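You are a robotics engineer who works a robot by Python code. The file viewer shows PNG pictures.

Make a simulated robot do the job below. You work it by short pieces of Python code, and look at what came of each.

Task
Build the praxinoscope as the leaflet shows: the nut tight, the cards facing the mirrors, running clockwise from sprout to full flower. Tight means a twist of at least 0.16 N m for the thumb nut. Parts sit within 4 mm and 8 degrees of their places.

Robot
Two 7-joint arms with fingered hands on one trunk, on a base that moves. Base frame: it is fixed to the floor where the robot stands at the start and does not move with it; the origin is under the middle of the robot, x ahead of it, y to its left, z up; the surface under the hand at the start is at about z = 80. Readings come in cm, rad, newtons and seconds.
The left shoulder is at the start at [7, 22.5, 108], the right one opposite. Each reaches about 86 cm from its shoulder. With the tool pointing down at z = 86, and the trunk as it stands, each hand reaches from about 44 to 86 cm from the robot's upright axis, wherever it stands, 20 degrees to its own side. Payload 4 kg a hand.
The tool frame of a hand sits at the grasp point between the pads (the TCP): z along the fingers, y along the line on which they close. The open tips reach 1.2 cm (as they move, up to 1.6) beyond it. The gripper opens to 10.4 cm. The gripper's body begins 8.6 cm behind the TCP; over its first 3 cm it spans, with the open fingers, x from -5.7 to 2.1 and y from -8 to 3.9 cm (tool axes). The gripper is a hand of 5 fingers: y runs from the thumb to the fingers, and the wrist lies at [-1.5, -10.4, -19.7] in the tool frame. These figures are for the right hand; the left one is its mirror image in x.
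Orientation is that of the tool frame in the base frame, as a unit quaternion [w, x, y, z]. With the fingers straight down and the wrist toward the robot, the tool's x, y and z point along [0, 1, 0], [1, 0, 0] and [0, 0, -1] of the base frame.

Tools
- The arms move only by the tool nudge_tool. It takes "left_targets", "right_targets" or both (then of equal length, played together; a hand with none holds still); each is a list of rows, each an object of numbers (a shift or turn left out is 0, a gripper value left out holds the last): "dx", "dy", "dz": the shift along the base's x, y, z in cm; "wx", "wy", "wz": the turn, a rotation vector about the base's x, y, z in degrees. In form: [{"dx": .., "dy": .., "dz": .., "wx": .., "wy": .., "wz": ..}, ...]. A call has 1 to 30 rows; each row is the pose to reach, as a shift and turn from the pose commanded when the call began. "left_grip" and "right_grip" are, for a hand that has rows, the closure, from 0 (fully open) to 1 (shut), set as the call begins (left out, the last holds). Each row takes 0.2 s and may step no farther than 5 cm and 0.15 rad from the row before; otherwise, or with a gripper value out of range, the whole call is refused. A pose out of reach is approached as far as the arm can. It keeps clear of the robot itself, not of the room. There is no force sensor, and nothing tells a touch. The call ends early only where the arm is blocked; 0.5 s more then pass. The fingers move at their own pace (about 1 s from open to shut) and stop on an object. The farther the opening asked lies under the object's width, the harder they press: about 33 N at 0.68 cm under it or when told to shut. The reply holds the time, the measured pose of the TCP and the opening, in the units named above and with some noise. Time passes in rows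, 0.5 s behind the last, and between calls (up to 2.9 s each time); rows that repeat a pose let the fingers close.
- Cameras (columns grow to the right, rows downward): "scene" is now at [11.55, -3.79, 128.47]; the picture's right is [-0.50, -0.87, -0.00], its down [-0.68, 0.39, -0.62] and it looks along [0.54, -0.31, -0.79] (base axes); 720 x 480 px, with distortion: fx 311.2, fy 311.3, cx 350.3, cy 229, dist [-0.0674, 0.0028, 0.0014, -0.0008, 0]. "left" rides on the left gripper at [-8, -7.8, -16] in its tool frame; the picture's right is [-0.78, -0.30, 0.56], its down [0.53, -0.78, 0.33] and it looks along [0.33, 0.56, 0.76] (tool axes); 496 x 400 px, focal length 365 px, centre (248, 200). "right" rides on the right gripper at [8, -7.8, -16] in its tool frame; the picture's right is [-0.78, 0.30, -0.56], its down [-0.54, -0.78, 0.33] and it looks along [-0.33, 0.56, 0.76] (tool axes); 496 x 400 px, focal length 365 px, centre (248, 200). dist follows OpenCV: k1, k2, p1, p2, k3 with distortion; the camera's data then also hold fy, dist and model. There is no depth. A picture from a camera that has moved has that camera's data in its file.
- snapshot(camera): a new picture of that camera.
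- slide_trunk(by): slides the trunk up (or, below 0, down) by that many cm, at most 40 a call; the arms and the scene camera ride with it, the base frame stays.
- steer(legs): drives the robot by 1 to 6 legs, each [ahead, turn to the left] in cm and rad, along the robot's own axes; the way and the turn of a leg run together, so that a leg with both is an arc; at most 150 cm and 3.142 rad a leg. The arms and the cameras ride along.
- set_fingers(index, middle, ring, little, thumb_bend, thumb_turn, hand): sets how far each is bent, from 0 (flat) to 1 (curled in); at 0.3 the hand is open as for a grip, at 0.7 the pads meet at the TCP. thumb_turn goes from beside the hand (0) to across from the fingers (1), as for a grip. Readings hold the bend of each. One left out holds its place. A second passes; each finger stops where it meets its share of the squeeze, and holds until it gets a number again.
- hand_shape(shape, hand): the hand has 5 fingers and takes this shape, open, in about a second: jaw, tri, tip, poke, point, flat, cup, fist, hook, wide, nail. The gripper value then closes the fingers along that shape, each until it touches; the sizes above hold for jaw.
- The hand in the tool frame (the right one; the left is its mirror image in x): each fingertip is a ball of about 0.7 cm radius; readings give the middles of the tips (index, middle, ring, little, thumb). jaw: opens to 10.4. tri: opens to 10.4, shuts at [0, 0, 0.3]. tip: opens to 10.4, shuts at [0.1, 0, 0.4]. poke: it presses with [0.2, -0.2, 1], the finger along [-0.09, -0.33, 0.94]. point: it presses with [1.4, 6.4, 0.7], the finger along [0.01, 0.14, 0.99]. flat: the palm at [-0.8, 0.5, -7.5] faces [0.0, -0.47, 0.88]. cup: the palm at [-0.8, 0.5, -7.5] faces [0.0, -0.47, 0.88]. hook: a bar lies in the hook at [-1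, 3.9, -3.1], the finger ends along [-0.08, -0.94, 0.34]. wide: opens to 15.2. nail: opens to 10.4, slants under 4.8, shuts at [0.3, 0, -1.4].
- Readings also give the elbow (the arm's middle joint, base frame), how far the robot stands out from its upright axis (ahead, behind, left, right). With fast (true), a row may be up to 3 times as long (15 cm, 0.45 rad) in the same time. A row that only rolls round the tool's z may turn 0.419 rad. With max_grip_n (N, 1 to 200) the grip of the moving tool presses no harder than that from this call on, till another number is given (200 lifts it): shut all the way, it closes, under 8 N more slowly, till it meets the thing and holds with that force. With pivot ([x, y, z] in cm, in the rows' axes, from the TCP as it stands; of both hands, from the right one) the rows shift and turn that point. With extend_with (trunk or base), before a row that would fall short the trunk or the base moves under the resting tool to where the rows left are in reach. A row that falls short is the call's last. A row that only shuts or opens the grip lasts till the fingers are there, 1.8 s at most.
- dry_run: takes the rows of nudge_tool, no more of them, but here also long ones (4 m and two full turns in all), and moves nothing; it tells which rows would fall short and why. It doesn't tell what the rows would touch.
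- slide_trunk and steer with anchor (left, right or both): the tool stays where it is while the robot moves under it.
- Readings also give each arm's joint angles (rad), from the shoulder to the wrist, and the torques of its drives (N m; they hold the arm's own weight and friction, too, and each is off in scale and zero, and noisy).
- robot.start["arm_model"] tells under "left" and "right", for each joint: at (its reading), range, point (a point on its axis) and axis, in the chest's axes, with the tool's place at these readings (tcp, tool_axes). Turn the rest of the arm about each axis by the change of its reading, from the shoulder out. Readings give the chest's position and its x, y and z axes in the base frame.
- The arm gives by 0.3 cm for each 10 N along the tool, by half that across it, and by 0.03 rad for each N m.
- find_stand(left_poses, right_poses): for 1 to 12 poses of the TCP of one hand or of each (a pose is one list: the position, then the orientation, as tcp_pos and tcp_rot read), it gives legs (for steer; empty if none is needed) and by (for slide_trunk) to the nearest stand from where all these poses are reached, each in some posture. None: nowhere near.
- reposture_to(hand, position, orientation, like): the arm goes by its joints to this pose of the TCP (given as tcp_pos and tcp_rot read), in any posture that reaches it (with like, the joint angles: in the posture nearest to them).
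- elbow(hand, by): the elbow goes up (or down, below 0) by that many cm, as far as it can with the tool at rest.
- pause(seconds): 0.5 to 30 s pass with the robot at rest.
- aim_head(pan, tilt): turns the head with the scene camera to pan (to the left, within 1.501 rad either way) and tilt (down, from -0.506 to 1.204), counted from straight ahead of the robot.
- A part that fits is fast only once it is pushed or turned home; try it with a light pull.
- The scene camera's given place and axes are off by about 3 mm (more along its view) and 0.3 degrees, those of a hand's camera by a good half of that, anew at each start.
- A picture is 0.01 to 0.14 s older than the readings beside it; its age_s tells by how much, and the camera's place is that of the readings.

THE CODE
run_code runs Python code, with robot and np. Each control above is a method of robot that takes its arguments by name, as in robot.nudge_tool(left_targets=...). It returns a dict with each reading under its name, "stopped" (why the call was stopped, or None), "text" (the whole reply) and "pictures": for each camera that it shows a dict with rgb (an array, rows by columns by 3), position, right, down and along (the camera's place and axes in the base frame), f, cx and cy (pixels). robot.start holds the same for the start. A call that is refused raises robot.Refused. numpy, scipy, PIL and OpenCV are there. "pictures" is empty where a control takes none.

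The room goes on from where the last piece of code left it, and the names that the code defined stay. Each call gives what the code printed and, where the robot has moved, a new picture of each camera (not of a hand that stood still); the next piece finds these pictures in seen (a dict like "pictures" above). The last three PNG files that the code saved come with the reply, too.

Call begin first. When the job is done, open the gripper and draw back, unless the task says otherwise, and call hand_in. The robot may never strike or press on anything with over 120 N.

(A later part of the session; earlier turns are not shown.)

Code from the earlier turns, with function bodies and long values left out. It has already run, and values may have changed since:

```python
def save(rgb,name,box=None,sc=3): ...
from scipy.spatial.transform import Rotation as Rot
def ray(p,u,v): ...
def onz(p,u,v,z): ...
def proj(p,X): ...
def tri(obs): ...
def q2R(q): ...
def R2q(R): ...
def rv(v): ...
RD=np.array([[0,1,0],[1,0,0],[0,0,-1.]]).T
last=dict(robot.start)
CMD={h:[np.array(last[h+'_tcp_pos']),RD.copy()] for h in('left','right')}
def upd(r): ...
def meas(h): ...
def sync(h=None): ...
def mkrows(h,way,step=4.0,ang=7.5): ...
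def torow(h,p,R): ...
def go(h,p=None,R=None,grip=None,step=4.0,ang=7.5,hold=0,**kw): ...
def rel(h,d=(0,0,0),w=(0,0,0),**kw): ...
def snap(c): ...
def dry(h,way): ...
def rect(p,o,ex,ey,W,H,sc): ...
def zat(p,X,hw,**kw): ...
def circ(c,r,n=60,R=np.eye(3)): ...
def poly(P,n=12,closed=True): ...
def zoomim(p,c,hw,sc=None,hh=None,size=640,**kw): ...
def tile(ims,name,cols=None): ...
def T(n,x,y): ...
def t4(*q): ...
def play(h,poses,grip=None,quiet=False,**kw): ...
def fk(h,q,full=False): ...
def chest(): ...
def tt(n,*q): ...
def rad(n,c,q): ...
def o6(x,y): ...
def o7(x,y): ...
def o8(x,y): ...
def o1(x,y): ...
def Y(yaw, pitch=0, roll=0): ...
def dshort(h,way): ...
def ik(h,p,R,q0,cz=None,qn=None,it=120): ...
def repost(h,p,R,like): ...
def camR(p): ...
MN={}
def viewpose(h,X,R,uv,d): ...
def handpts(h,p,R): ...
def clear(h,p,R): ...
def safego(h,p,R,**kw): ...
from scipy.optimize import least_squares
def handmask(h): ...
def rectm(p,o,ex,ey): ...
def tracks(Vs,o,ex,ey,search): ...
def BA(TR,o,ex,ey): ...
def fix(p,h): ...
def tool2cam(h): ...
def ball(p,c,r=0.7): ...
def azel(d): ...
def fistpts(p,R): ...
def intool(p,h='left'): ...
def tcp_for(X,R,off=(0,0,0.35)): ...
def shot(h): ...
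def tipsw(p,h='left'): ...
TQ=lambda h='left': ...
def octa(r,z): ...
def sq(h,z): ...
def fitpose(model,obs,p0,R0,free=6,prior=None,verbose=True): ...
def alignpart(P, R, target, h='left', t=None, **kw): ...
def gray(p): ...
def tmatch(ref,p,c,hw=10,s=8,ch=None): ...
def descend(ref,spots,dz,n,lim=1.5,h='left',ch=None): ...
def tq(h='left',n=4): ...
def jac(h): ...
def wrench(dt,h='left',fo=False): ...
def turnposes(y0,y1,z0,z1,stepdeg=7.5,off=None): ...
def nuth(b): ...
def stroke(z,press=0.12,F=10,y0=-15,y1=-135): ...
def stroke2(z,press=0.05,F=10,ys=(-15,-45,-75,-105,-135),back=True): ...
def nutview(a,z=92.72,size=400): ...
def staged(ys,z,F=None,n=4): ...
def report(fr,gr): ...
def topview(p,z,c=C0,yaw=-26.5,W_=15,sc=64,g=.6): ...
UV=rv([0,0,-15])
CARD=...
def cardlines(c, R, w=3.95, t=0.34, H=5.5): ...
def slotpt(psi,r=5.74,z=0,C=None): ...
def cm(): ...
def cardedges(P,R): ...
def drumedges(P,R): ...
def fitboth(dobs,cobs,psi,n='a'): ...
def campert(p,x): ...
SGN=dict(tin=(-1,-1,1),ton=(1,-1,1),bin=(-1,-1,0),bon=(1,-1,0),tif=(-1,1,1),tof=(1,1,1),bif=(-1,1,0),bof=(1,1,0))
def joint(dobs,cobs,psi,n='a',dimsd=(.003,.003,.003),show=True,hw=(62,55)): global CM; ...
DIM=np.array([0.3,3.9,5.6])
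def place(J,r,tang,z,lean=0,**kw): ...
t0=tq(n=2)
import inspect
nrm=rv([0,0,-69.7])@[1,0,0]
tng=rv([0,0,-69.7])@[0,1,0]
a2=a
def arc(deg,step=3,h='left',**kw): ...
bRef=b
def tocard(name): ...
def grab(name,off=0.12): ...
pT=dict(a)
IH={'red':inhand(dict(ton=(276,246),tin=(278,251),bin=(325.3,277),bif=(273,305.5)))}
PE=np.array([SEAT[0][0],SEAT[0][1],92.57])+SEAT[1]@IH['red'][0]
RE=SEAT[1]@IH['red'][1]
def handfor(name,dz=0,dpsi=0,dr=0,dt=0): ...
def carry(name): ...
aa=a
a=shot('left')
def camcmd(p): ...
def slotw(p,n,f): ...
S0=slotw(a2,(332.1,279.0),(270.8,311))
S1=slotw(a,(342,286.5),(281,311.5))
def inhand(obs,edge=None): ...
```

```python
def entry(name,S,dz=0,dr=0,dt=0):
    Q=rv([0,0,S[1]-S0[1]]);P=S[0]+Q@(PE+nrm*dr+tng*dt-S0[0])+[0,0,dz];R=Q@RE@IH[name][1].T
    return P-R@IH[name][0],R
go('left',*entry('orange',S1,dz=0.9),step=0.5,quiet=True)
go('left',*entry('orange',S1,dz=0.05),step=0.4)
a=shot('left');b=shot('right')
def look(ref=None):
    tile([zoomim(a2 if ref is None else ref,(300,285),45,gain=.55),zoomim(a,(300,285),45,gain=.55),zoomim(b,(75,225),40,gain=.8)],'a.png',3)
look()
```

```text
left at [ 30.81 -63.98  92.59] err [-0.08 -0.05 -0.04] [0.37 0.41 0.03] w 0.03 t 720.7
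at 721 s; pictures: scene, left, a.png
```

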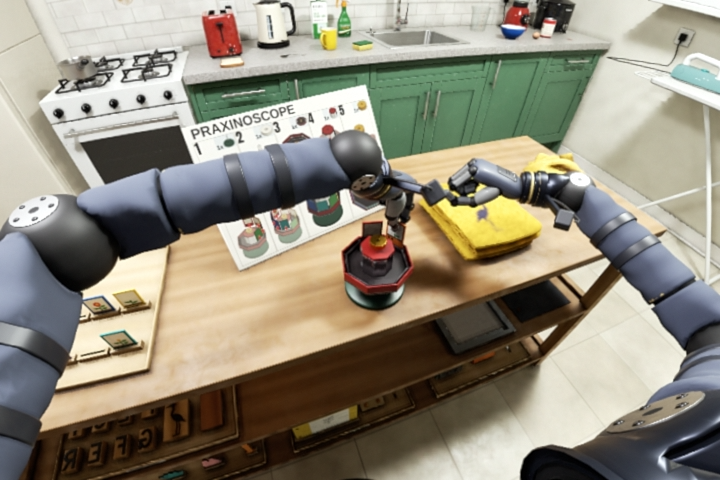

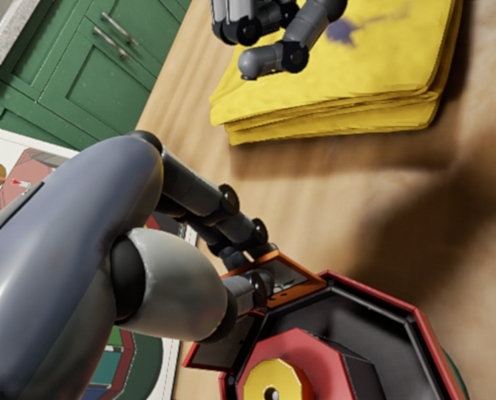

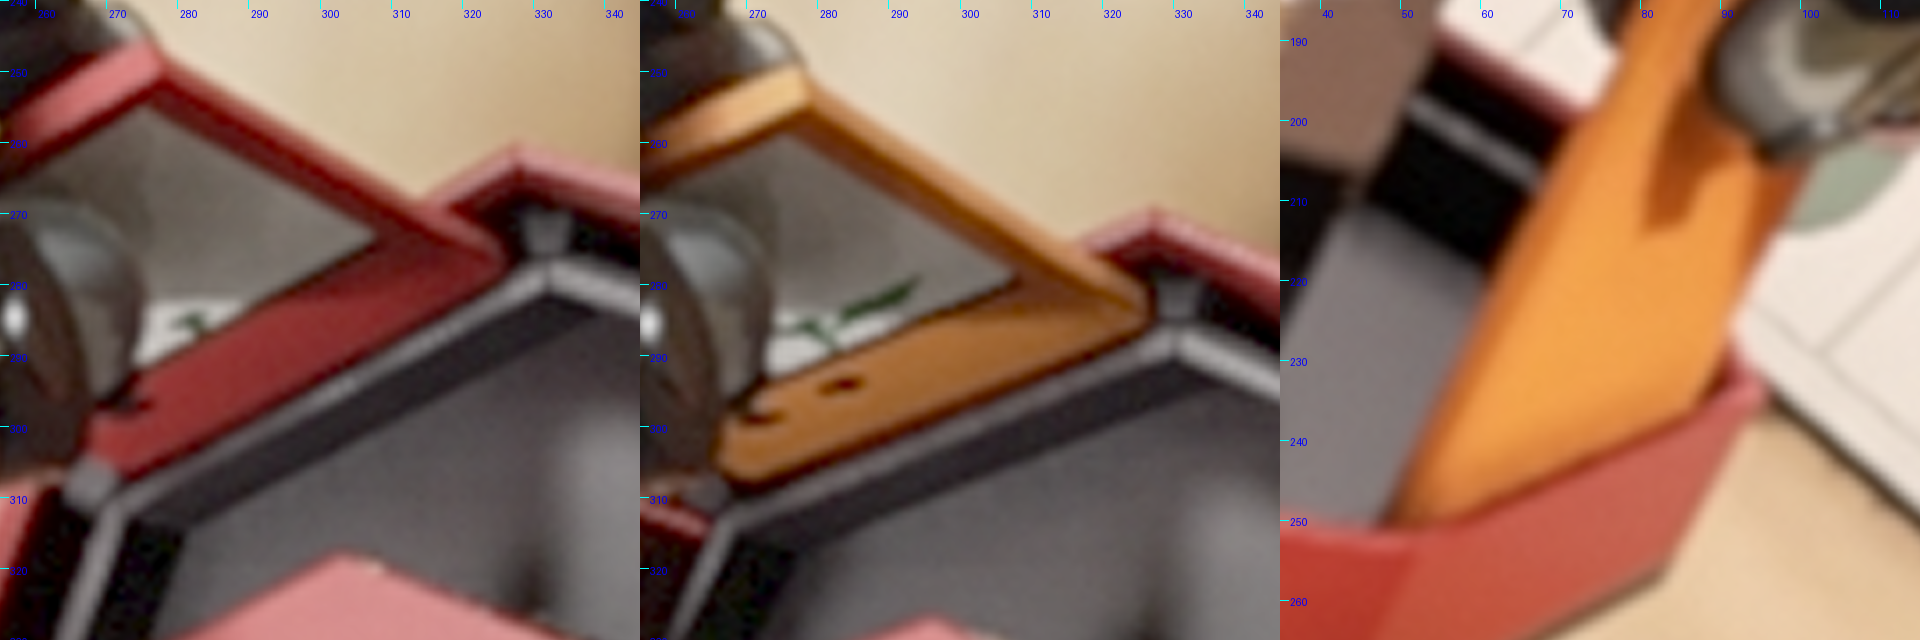

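```python
def seat(zend=91.0):
    global a,b,t0
    t0=tq(n=3);ref=shot('left');z0=CMD['left'][0][2]
    for i in range(9):
        dz=min(0.3 if 1<i<4 else 0.22,CMD['left'][0][2]-zend)
        if dz<0.02: break
        rel('left',(0,0,-dz),step=0.15,quiet=True);F=wrench(tq(n=2)-t0,fo=True);p=shot('left');d,m=tmatch(ref,p,(277,253))
        print(round(CMD['left'][0][2],2),meas('left')[0]-CMD['left'][0],F,d)
        if F[2]>2.3 or np.linalg.norm(d)>2.5: print('stop');break
    a=shot('left');b=shot('right')
aE=a
seat();look(aE)
```

```text
92.41 [-0.   -0.04 -0.04] [ 0.19 -0.11 -0.03] [-0.15 -0.04]
92.19 [-0.03  0.05 -0.03] [ 0.02 -0.32 -0.66] [-0.08 -0.08]
91.89 [ 0.04  0.03 -0.03] [ 0.14  0.06 -0.05] [-0.09 -0.05]
91.59 [ 0.02 -0.08  0.13] [ 0.09 -0.36 -0.59] [-0.7  -0.65]
91.37 [-0.02 -0.07  0.08] [ 0.12 -0.33 -0.22] [-0.76 -0.75]
91.15 [-0.09  0.01  0.15] [0.18 0.11 2.85] [-0.93 -0.24]
stop
at 733 s; pictures: scene, left, a.png
```

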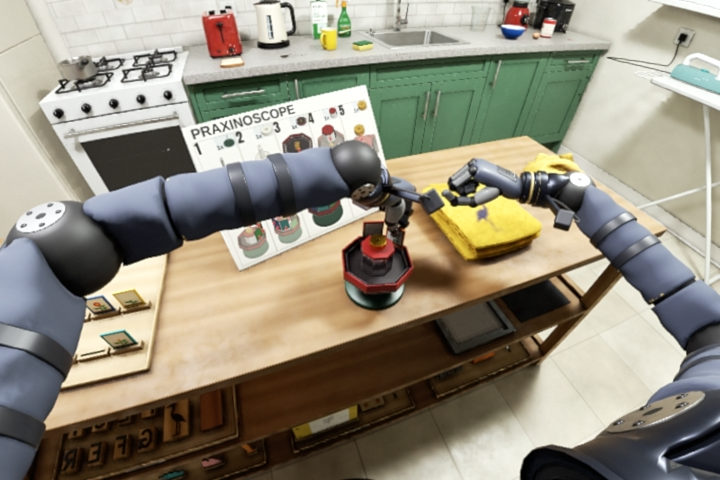

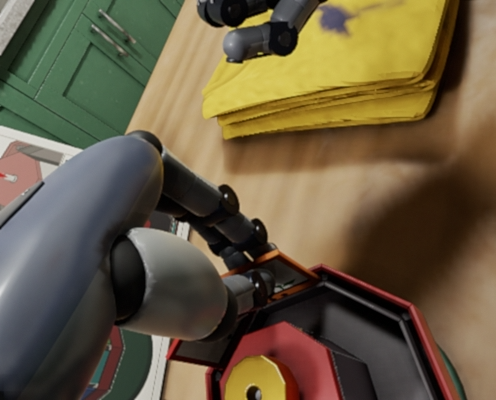

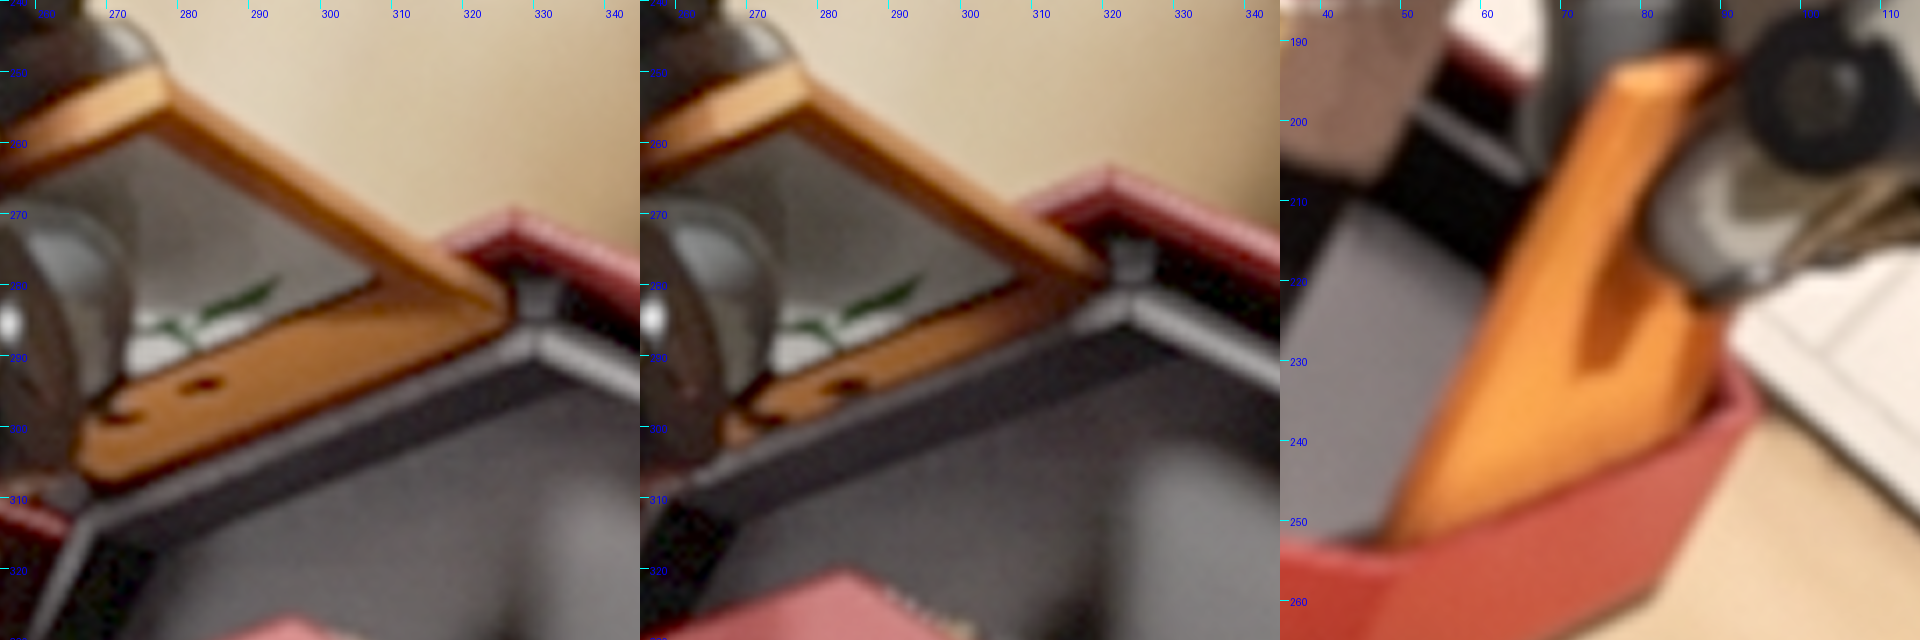

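```python
def finish(turn=45):
    global a,b
    rel('left',(0,0,0.3),quiet=True)
    if turn:
        arc(turn+2.5,step=3,quiet=True);arc(-1,step=1,quiet=True)
    a5=shot('left')
    rel('left',grip=0.88,hold=3,quiet=True)
    rel('left',(0,0,2.0),step=0.5)
    a=shot('left');b=shot('right')
    print('rim vs ref',tmatch(bRef,b,(50,262),hw=14,s=12))
    tile([zoomim(a5,(300,310),90,gain=.7),zoomim(a,(300,310),90,gain=.7),zoomim(b,(70,215),70,gain=.8)],'a.png',3)
finish()
```

```text
left at [ 34.38 -61.02  93.49] err [ 0.09 -0.17  0.04] [-0.13  0.3   0.37] w 1.19 t 740.3
rim vs ref (array([-0.02,  0.1 ]), 0.9896910786628723)
at 740 s; pictures: scene, left, a.png
```

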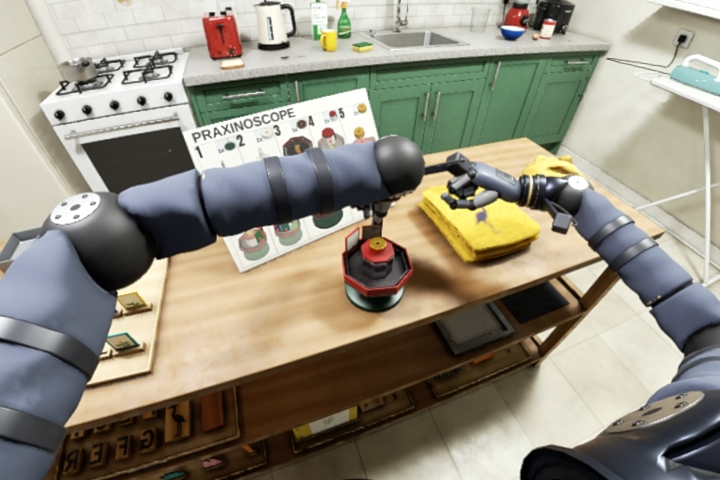

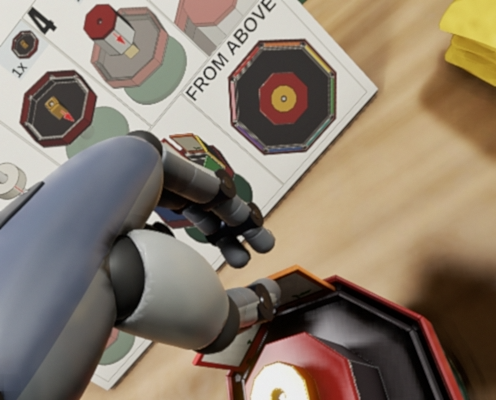

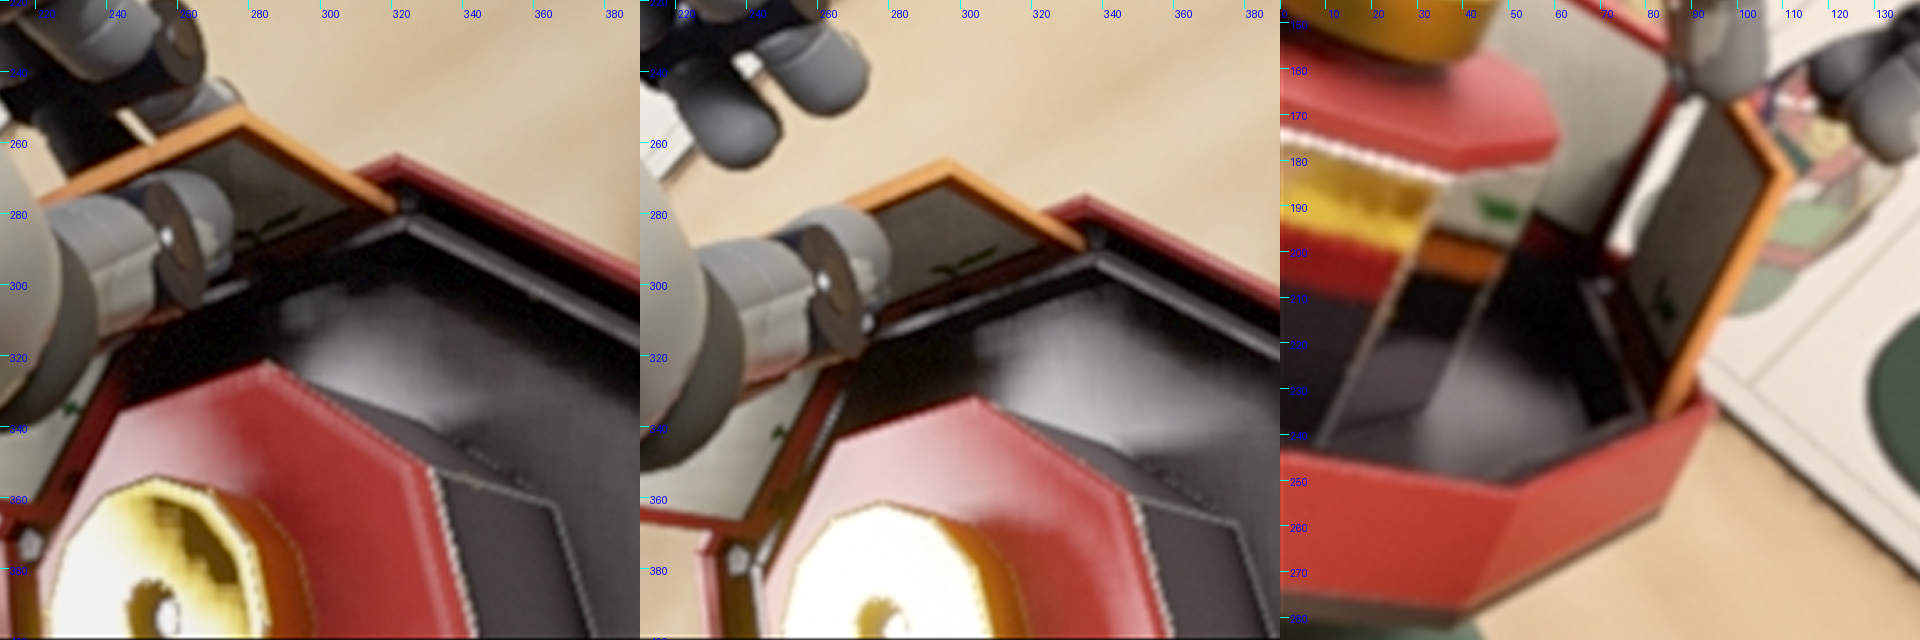

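```python
def over(name):
    global a
    a=tocard(name);L=cardlines(CARD[name],UV)
    tile([zat(a,CARD[name]+[0,0,-1.5],60,gain=.7,lines=L),zat(a,CARD[name]+[0,0,-1.5],60,gain=.7)],'a.png',2)
over('yellow')
```

```text
left at [ 47.29 -15.84  88.88] err [-0.03 -0.13  0.01] [0.02 0.16 0.3 ] w 2.01 t 746.0
at 746 s; pictures: scene, left, a.png
```

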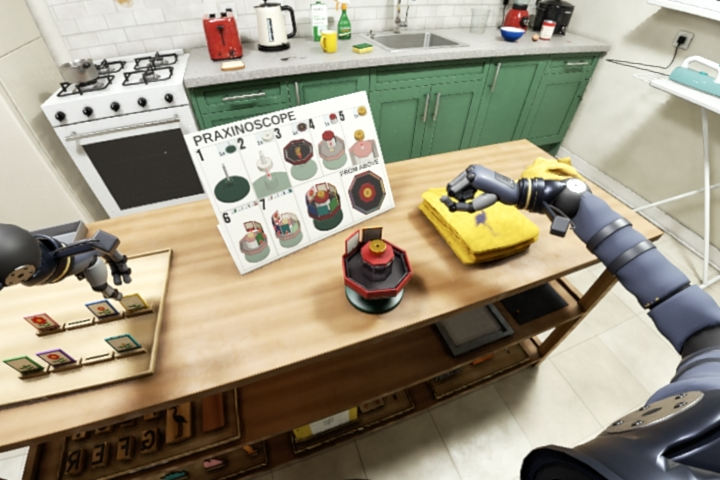

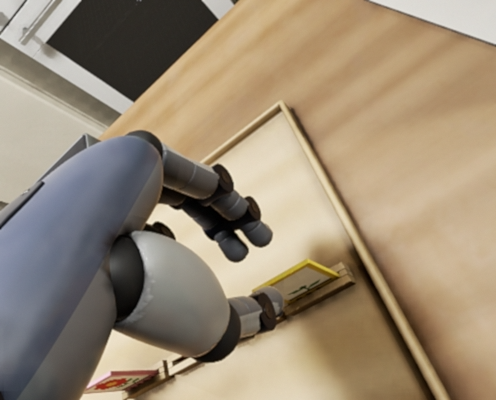

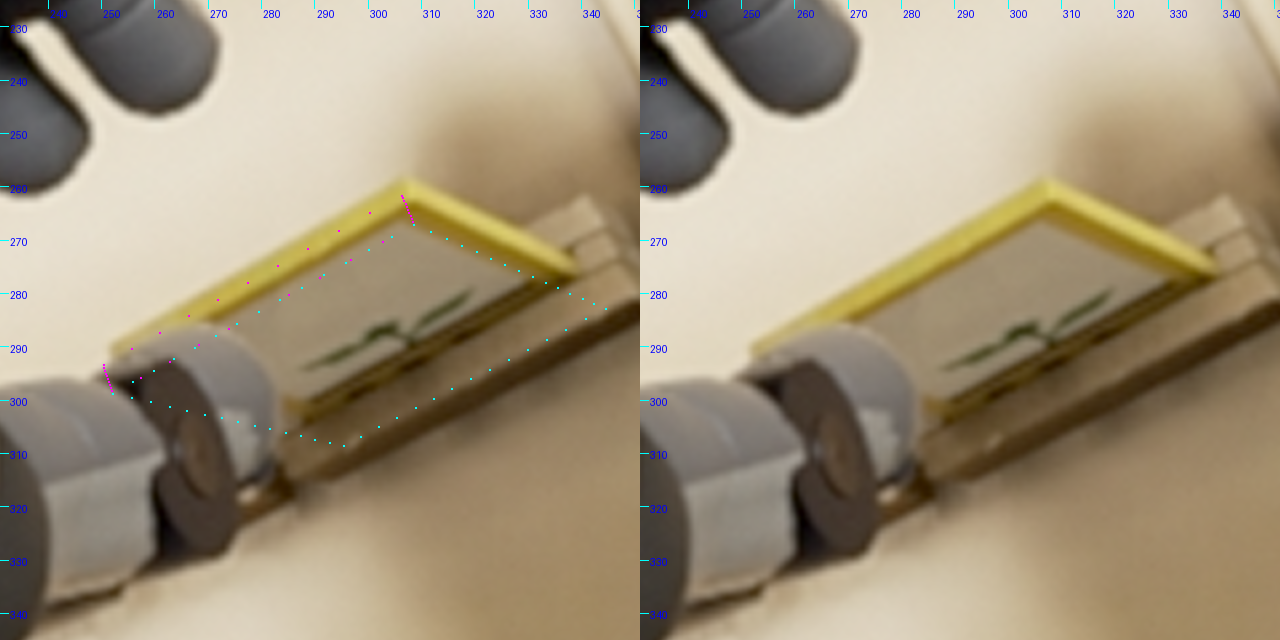

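```python
def grab(name,off=0.12,lat=0):
    c=CARD[name]
    go('left',c+[0,0,-0.77]+off*UV[:,0]+lat*UV[:,1],step=1.0,quiet=True)
    rel('left',grip=1.0,max_grip_n=7,hold=4)
    p1=shot('left')
    rel('left',(0,0,1.6),step=0.4,quiet=True)
    rel('left',(0,0,4),step=1.5,max_grip_n=10,hold=2)
    p2=shot('left');print(p2['tips']['left'][[0,1,4]].ravel())
    tile([zoomim(p,(290,275),55,gain=.7) for p in (p1,p2)],'a.png',2)
    return p2
a=grab('yellow',0.25)
```

```text
left at [ 47.3  -15.7   85.59] err [-0.06  0.02 -0.01] [-0.14  0.18  0.3 ] w 0.0 t 749.1
left at [ 47.35 -15.69  91.22] err [-0.01  0.03  0.02] [-0.14  0.18  0.3 ] w 0.0 t 751.5
[-0.88  0.22  0.35  0.84  0.65  0.29 -0.05 -0.86  0.25]
at 752 s; pictures: scene, left, a.png
```

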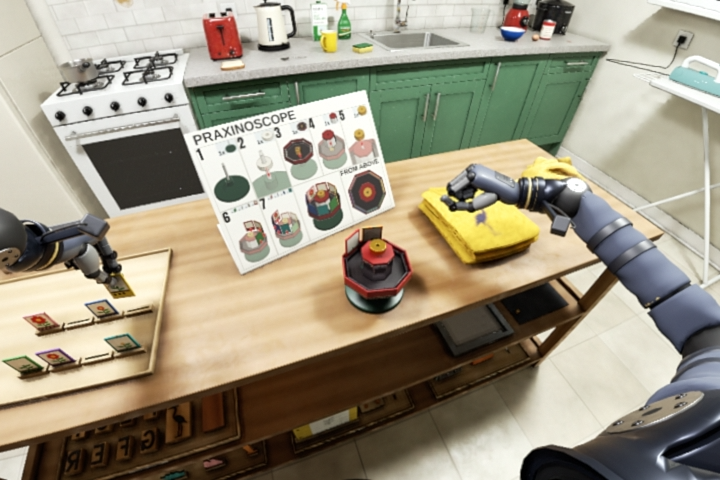

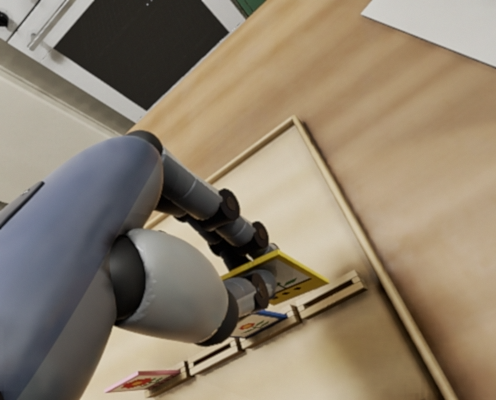

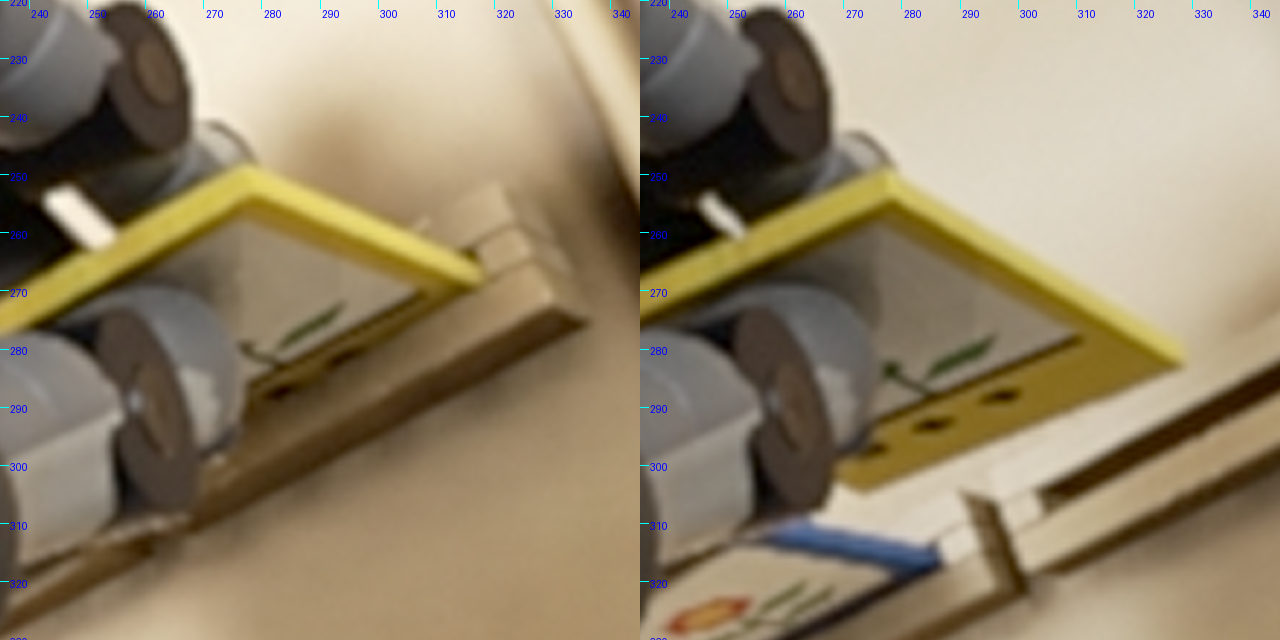

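```python
IH['yellow']=inhand(dict(ton=(277.8,249.3),tin=(279,255),bin=(329,283),bif=(273.3,304.7)))
def carry(name):
    global a,b
    go('left',[CMD['left'][0][0],CMD['left'][0][1],99.5],step=3,quiet=True)
    go('left',[36,-42,100],Y(-45),quiet=True)
    p,R=entry(name,S1);go('left',[p[0],p[1],100],R,quiet=True)
    go('left',*entry(name,S1,dz=6),quiet=True,hold=2)
    a=shot('left');b=shot('right')
    tile([zoomim(a,(320,290),65,gain=.6,size=1100)],'a.png',1)
aG=a
carry('yellow');print(tmatch(aG,a,(277,256)),tmatch(aG,a,(308,280),hw=6),tmatch(aG,a,(285,292),hw=6))
```

```text
inhand [-0.   -0.52  4.83] [ 5.05 -0.14  6.74] res [ 0.   0.1  0.1 -0.1 -0.3 -0.   0.2 -0. ]
(array([ 0.25, -1.06]), 0.9171798825263977) (array([ 1.03, -0.96]), 0.640260636806488) (array([-0.11, -0.07]), 0.9499726891517639)
at 757 s; pictures: scene, left, a.png
```

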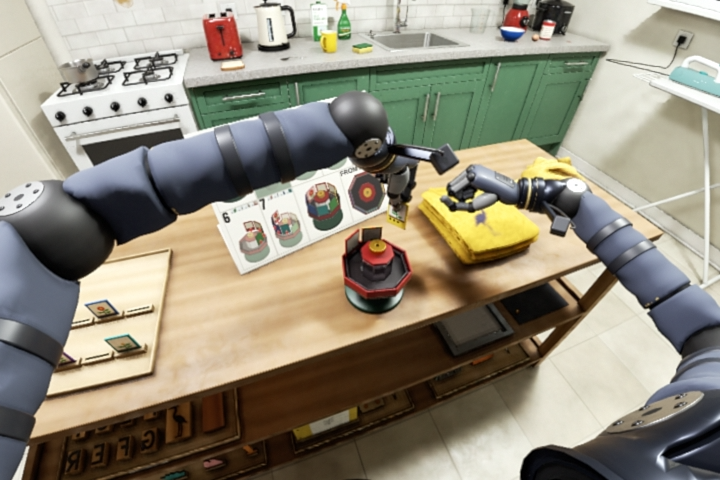

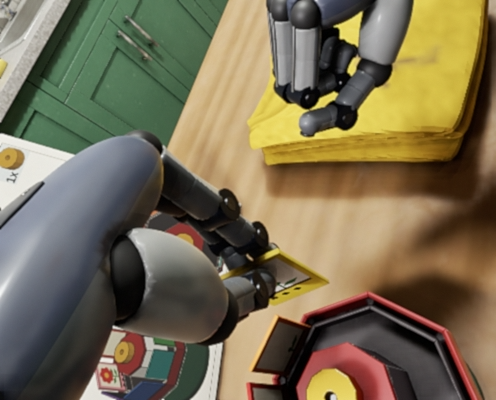

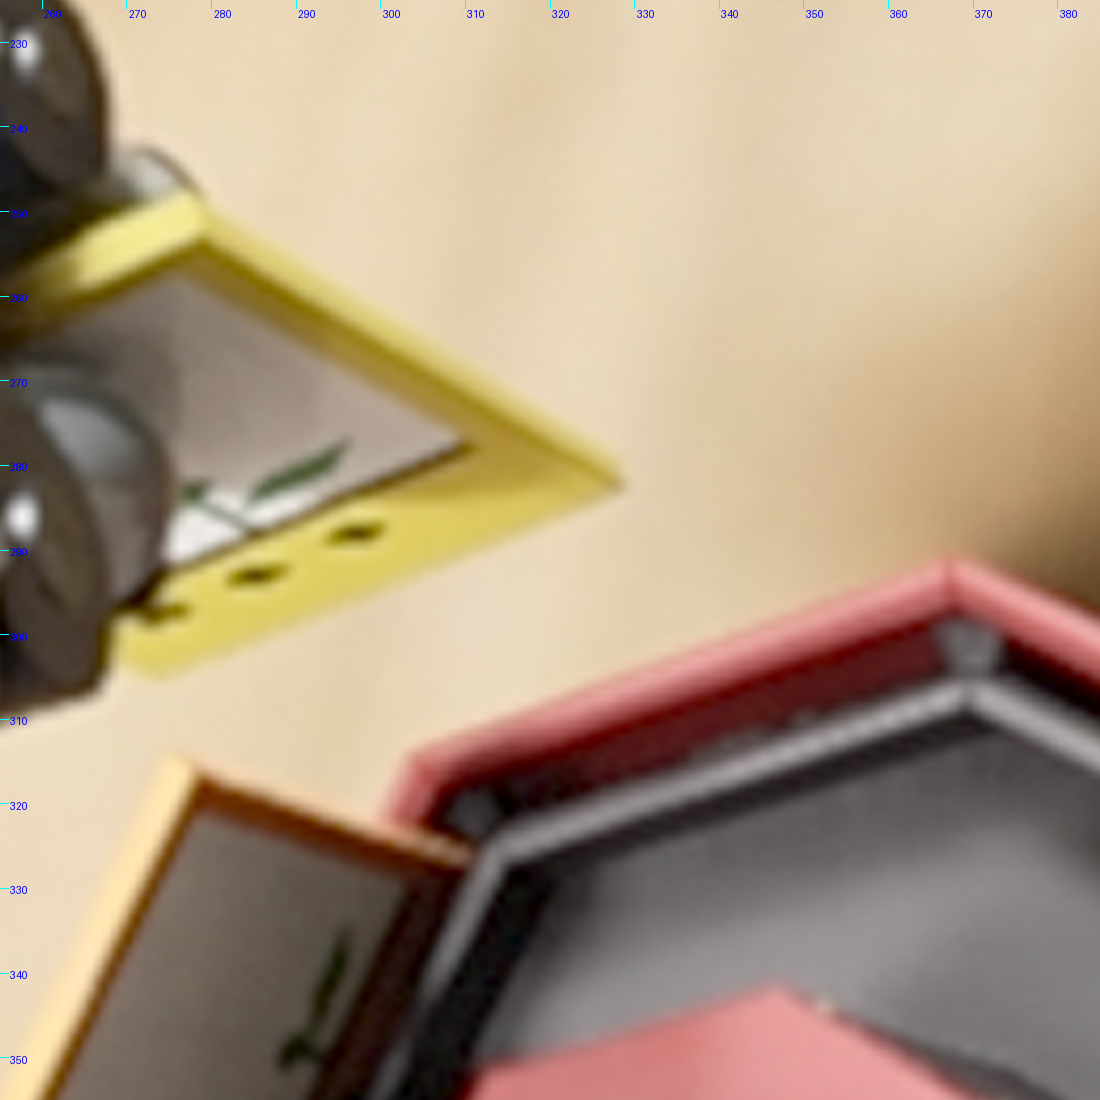

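```python
IH['yellow']=inhand(dict(ton=(278,247.7),tin=(279.2,253.3),bin=(329.3,282.3),bif=(273.7,305.3)))
print(slotw(a,(369.5,307),(314,325.5)),S1)
def toentry(name,S):
    global a,b
    go('left',*entry(name,S,dz=1.0),step=1.5,quiet=True)
    go('left',*entry(name,S,dz=0.05),step=0.4)
    a=shot('left');b=shot('right');look(aE)
toentry('yellow',S1)
```

```text
inhand [-0.02 -0.53  4.83] [5.5  0.   5.59] res [-0.   0.1  0.1 -0.1 -0.3  0.   0.3 -0. ]
(array([ 30.81, -63.43,  87.52]), np.float64(-70.46210392093514), np.float64(4.421371005107515)) (array([ 30.84, -63.44,  87.52]), np.float64(-70.562162680827), np.float64(4.474566758561614))
left at [ 30.99 -63.77  92.72] err [0.02 0.09 0.12] [-0.15  0.13  0.34] w 0.0 t 759.5
at 760 s; pictures: scene, left, a.png
```

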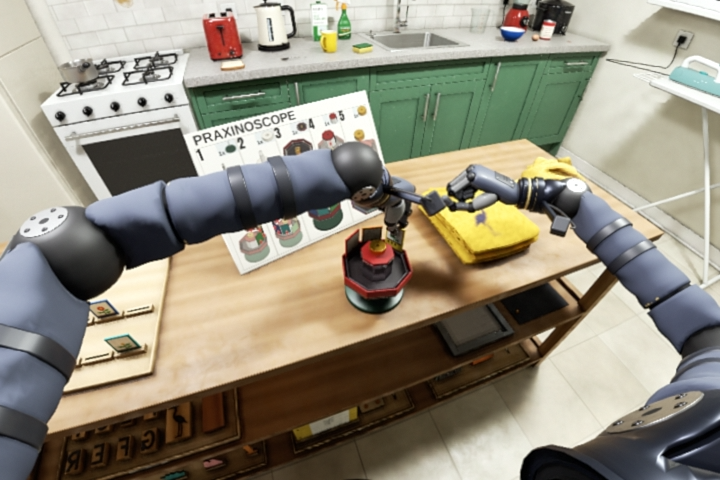

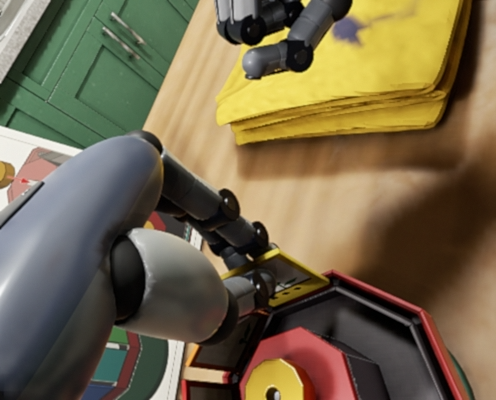

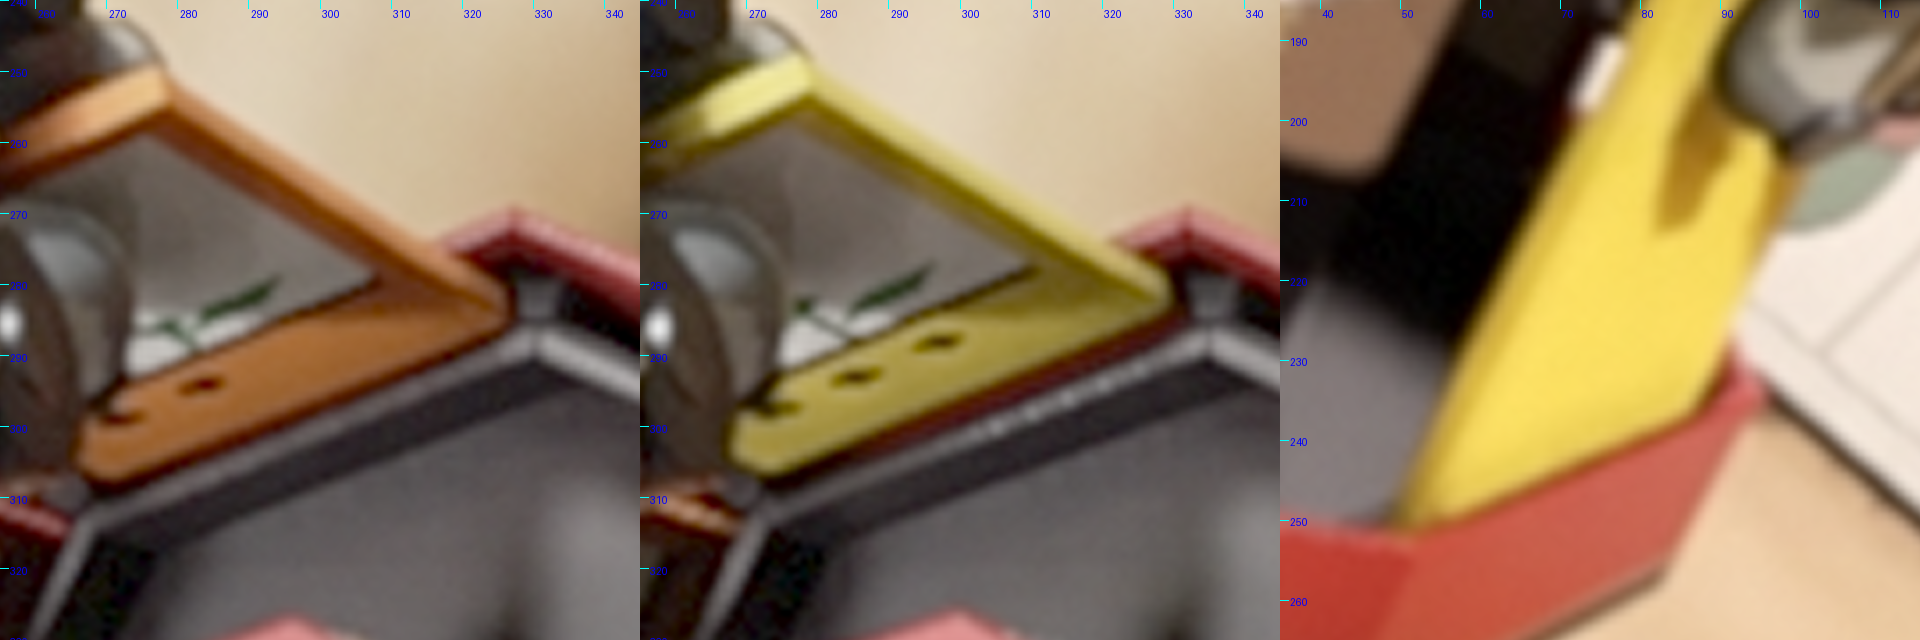

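```python
rel('left',-nrm*0.06-tng*0.02,quiet=True)
aE2=a
seat();look(aE2)
```

```text
92.38 [ 0.04 -0.08  0.09] [-0.08  0.33  0.32] [-0.33 -0.26]
92.16 [-0.12 -0.06  0.01] [0.45 0.26 1.57] [-0.82  0.3 ]
91.86 [ 0.09 -0.02  0.12] [0.89 0.14 3.57] [-3.58  1.17]
stop
at 767 s; pictures: scene, left, a.png
```

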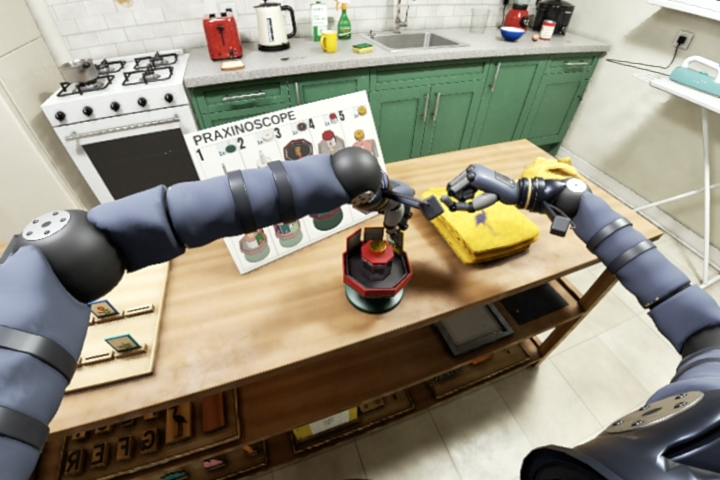

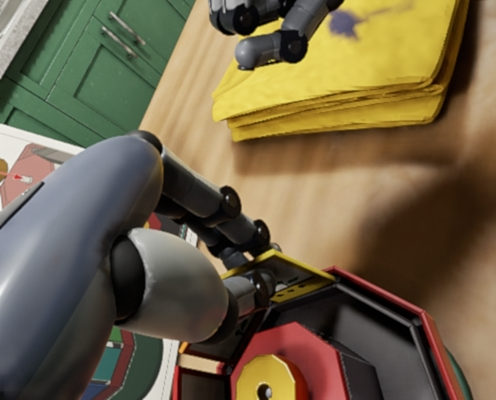

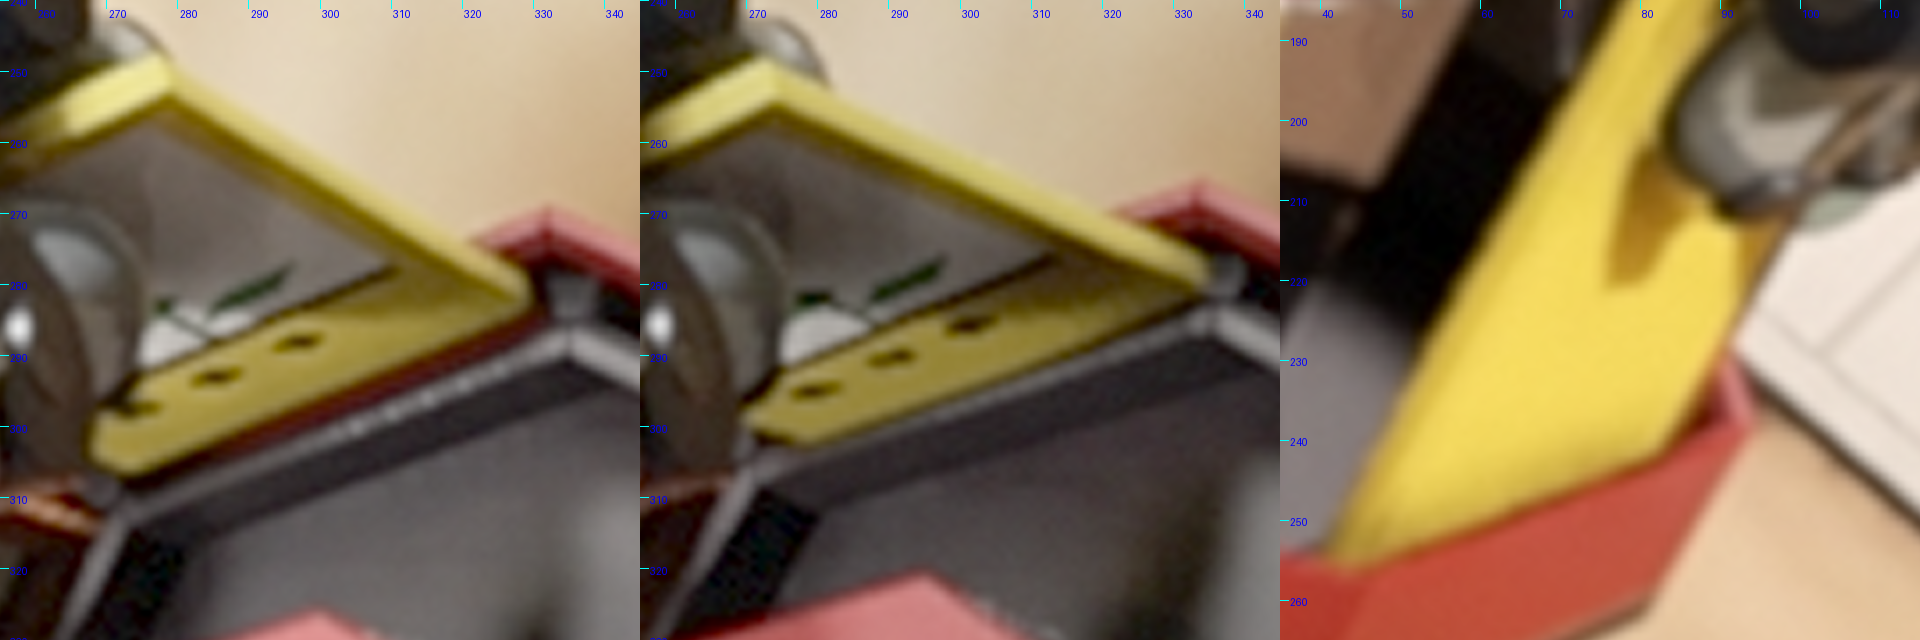

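```python
rel('left',(0,0,1.6),step=0.3)
a=shot('left');b=shot('right')
tile([zoomim(a,(310,285),50,gain=.6,size=1000),zoomim(b,(75,215),50,gain=.8,size=1000)],'a.png',2)
```

```text
left at [ 30.91 -63.84  93.41] err [-0.02 -0.03 -0.05] [-0.15  0.13  0.34] w 0.0 t 768.2
at 768 s; pictures: scene, left, a.png
```

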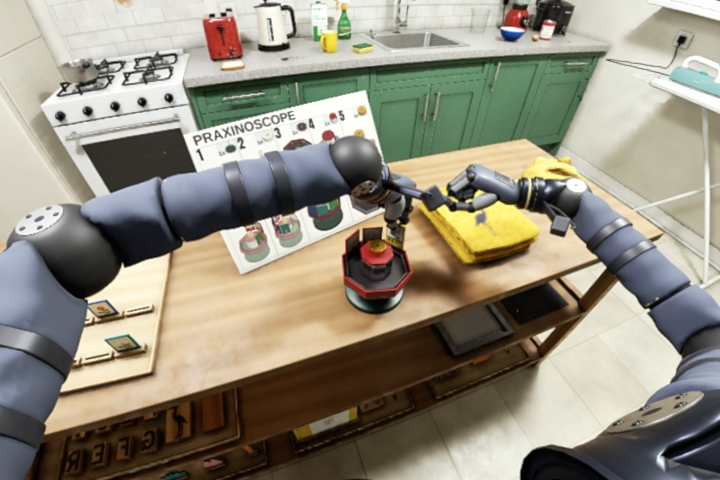

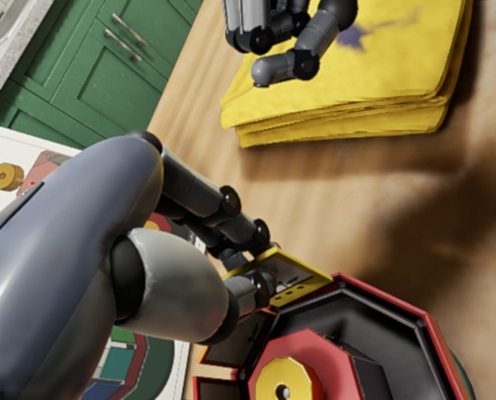

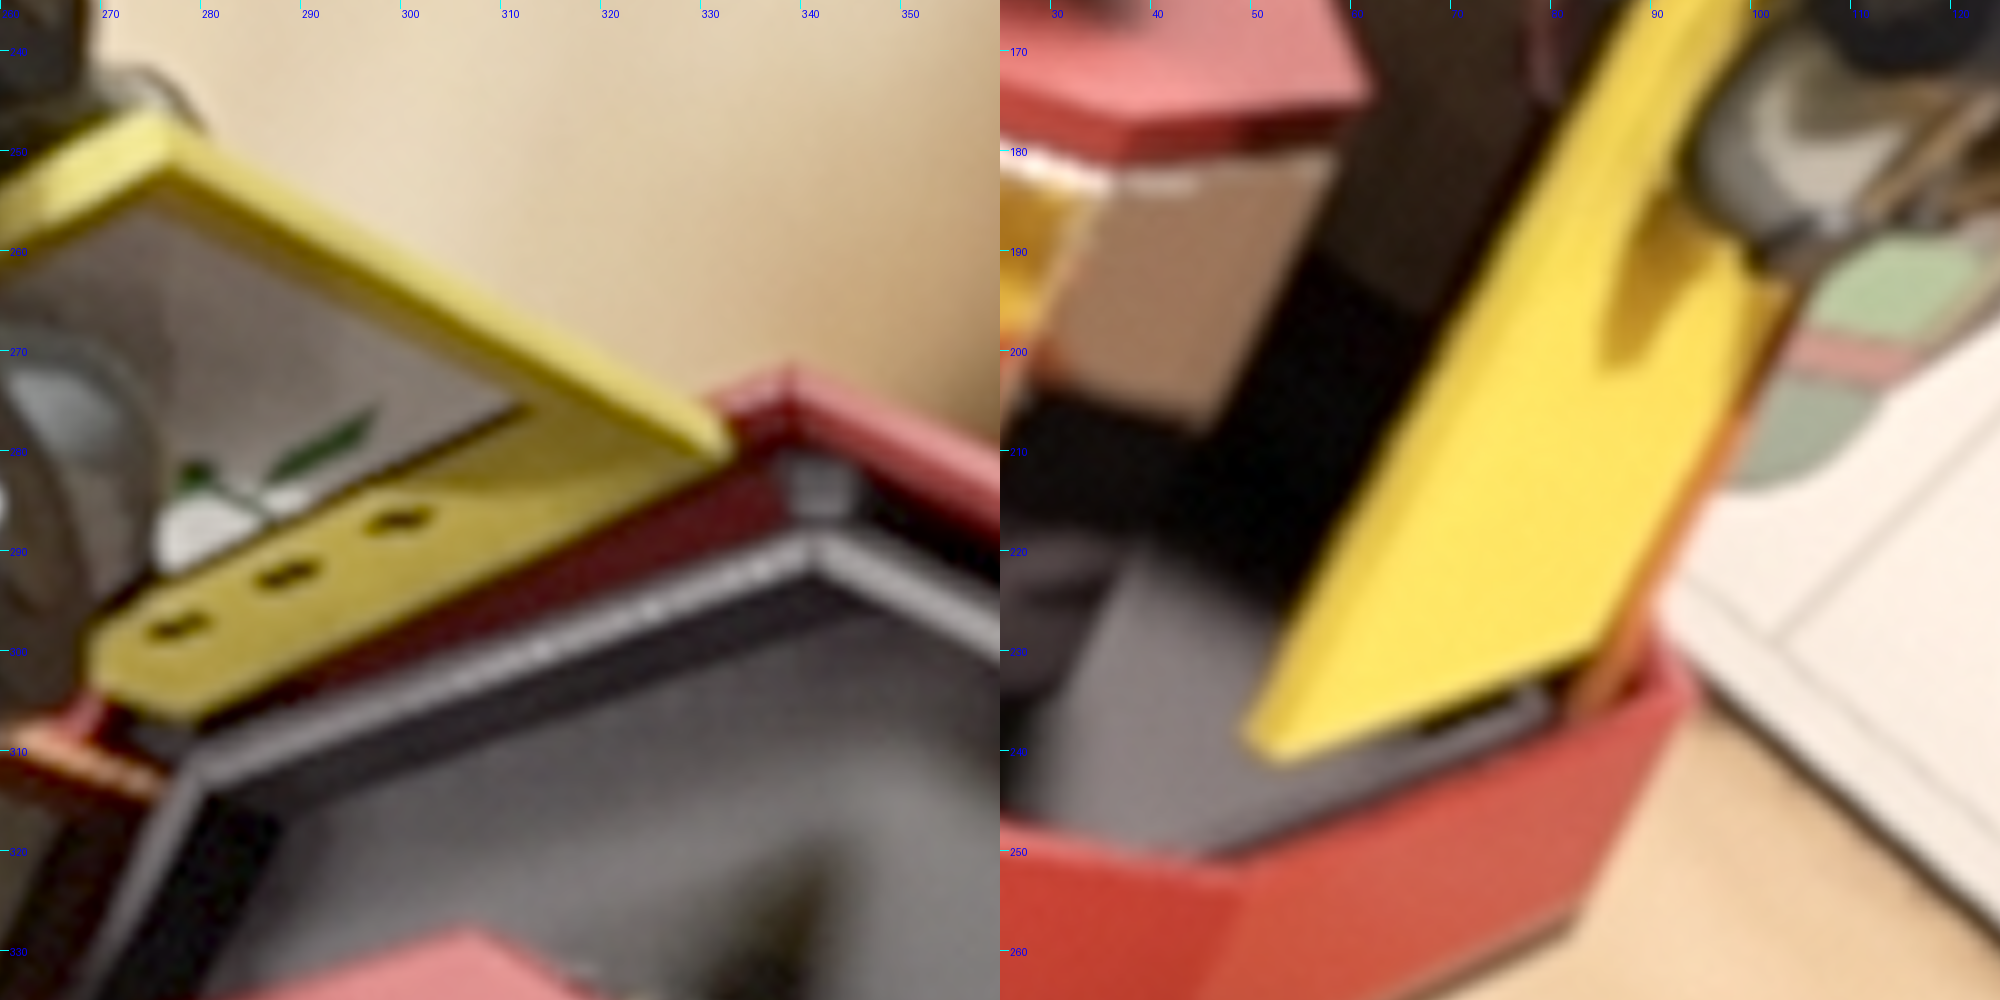

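```python
def inhand(obs,edge=None,sy=.02,z0=4.85):
    P0=np.array([0.05,-.25,0]);R0_=RD.T
    def un(x):
        R=Rot.from_rotvec(x[3:]).as_matrix()@R0_;return P0+x[:3]-R@[0,0,z0],R
    def f(x):
        P,R=un(x);g=lambda k:proj(pT,P+R@(np.array(SGN[k])*DIM*[.5,.5,1]))[0]
        r=[g(k)-np.array(v) for k,v in obs.items()]
        if edge is not None:
            d=g('bif')-g('bin');d/=np.linalg.norm(d);e=np.array(edge)-g('bin');r.append([d[0]*e[1]-d[1]*e[0]])
        return np.r_[np.concatenate(r)/0.5,x/[.3,.5,.08,.1,sy,.1]]
    s=least_squares(f,np.zeros(6));P,R=un(s.x)
    print('inhand',P,np.degrees(s.x[3:]),'pinch',P0+s.x[:3],'res',np.round(s.fun[:-6]*.5,1));return P,R
IH['yellow']=inhand(dict(ton=(275.5,245.3),tin=(277,251),bin=(333.5,280.3),bif=(278.3,307)),sy=.15,z0=4.8)
S2=slotw(a,(341.3,289.8),(279.5,312.3));print(S2)
t,R=a['tcp']['left'];P,Rc=IH['yellow']
print([ (k,proj(b,t+R@(P+Rc@(np.array(SGN[k])*DIM*[.5,.5,1])))[0]) for k in('bin','bon','bof')])
go('left',*entry('yellow',S2,dz=0.9),step=0.5,quiet=True)
go('left',*entry('yellow',S2,dz=0.0,dt=0.04,dr=-0.03),step=0.4)
a=shot('left');b=shot('right');look(aE)
```

```text
inhand [-0.33 -0.7   4.7 ] [ 6.99 -2.93  3.31] pinch [-0.11 -0.11 -0.06] res [ 0.1  0.2  0.  -0.2 -0.8  0.2  0.7 -0.1]
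(array([ 30.76, -63.43,  87.52]), np.float64(-71.70348921369322), np.float64(4.414002736915578))
[('bin', array([ 48.73, 236.73])), ('bon', array([ 53.05, 239.29])), ('bof', array([ 83.31, 227.62]))]
left at [ 30.96 -63.87  92.52] err [-0.02 -0.02  0.07] [0.14 0.18 0.49] w 0.0 t 769.9
at 770 s; pictures: scene, left, a.png
```

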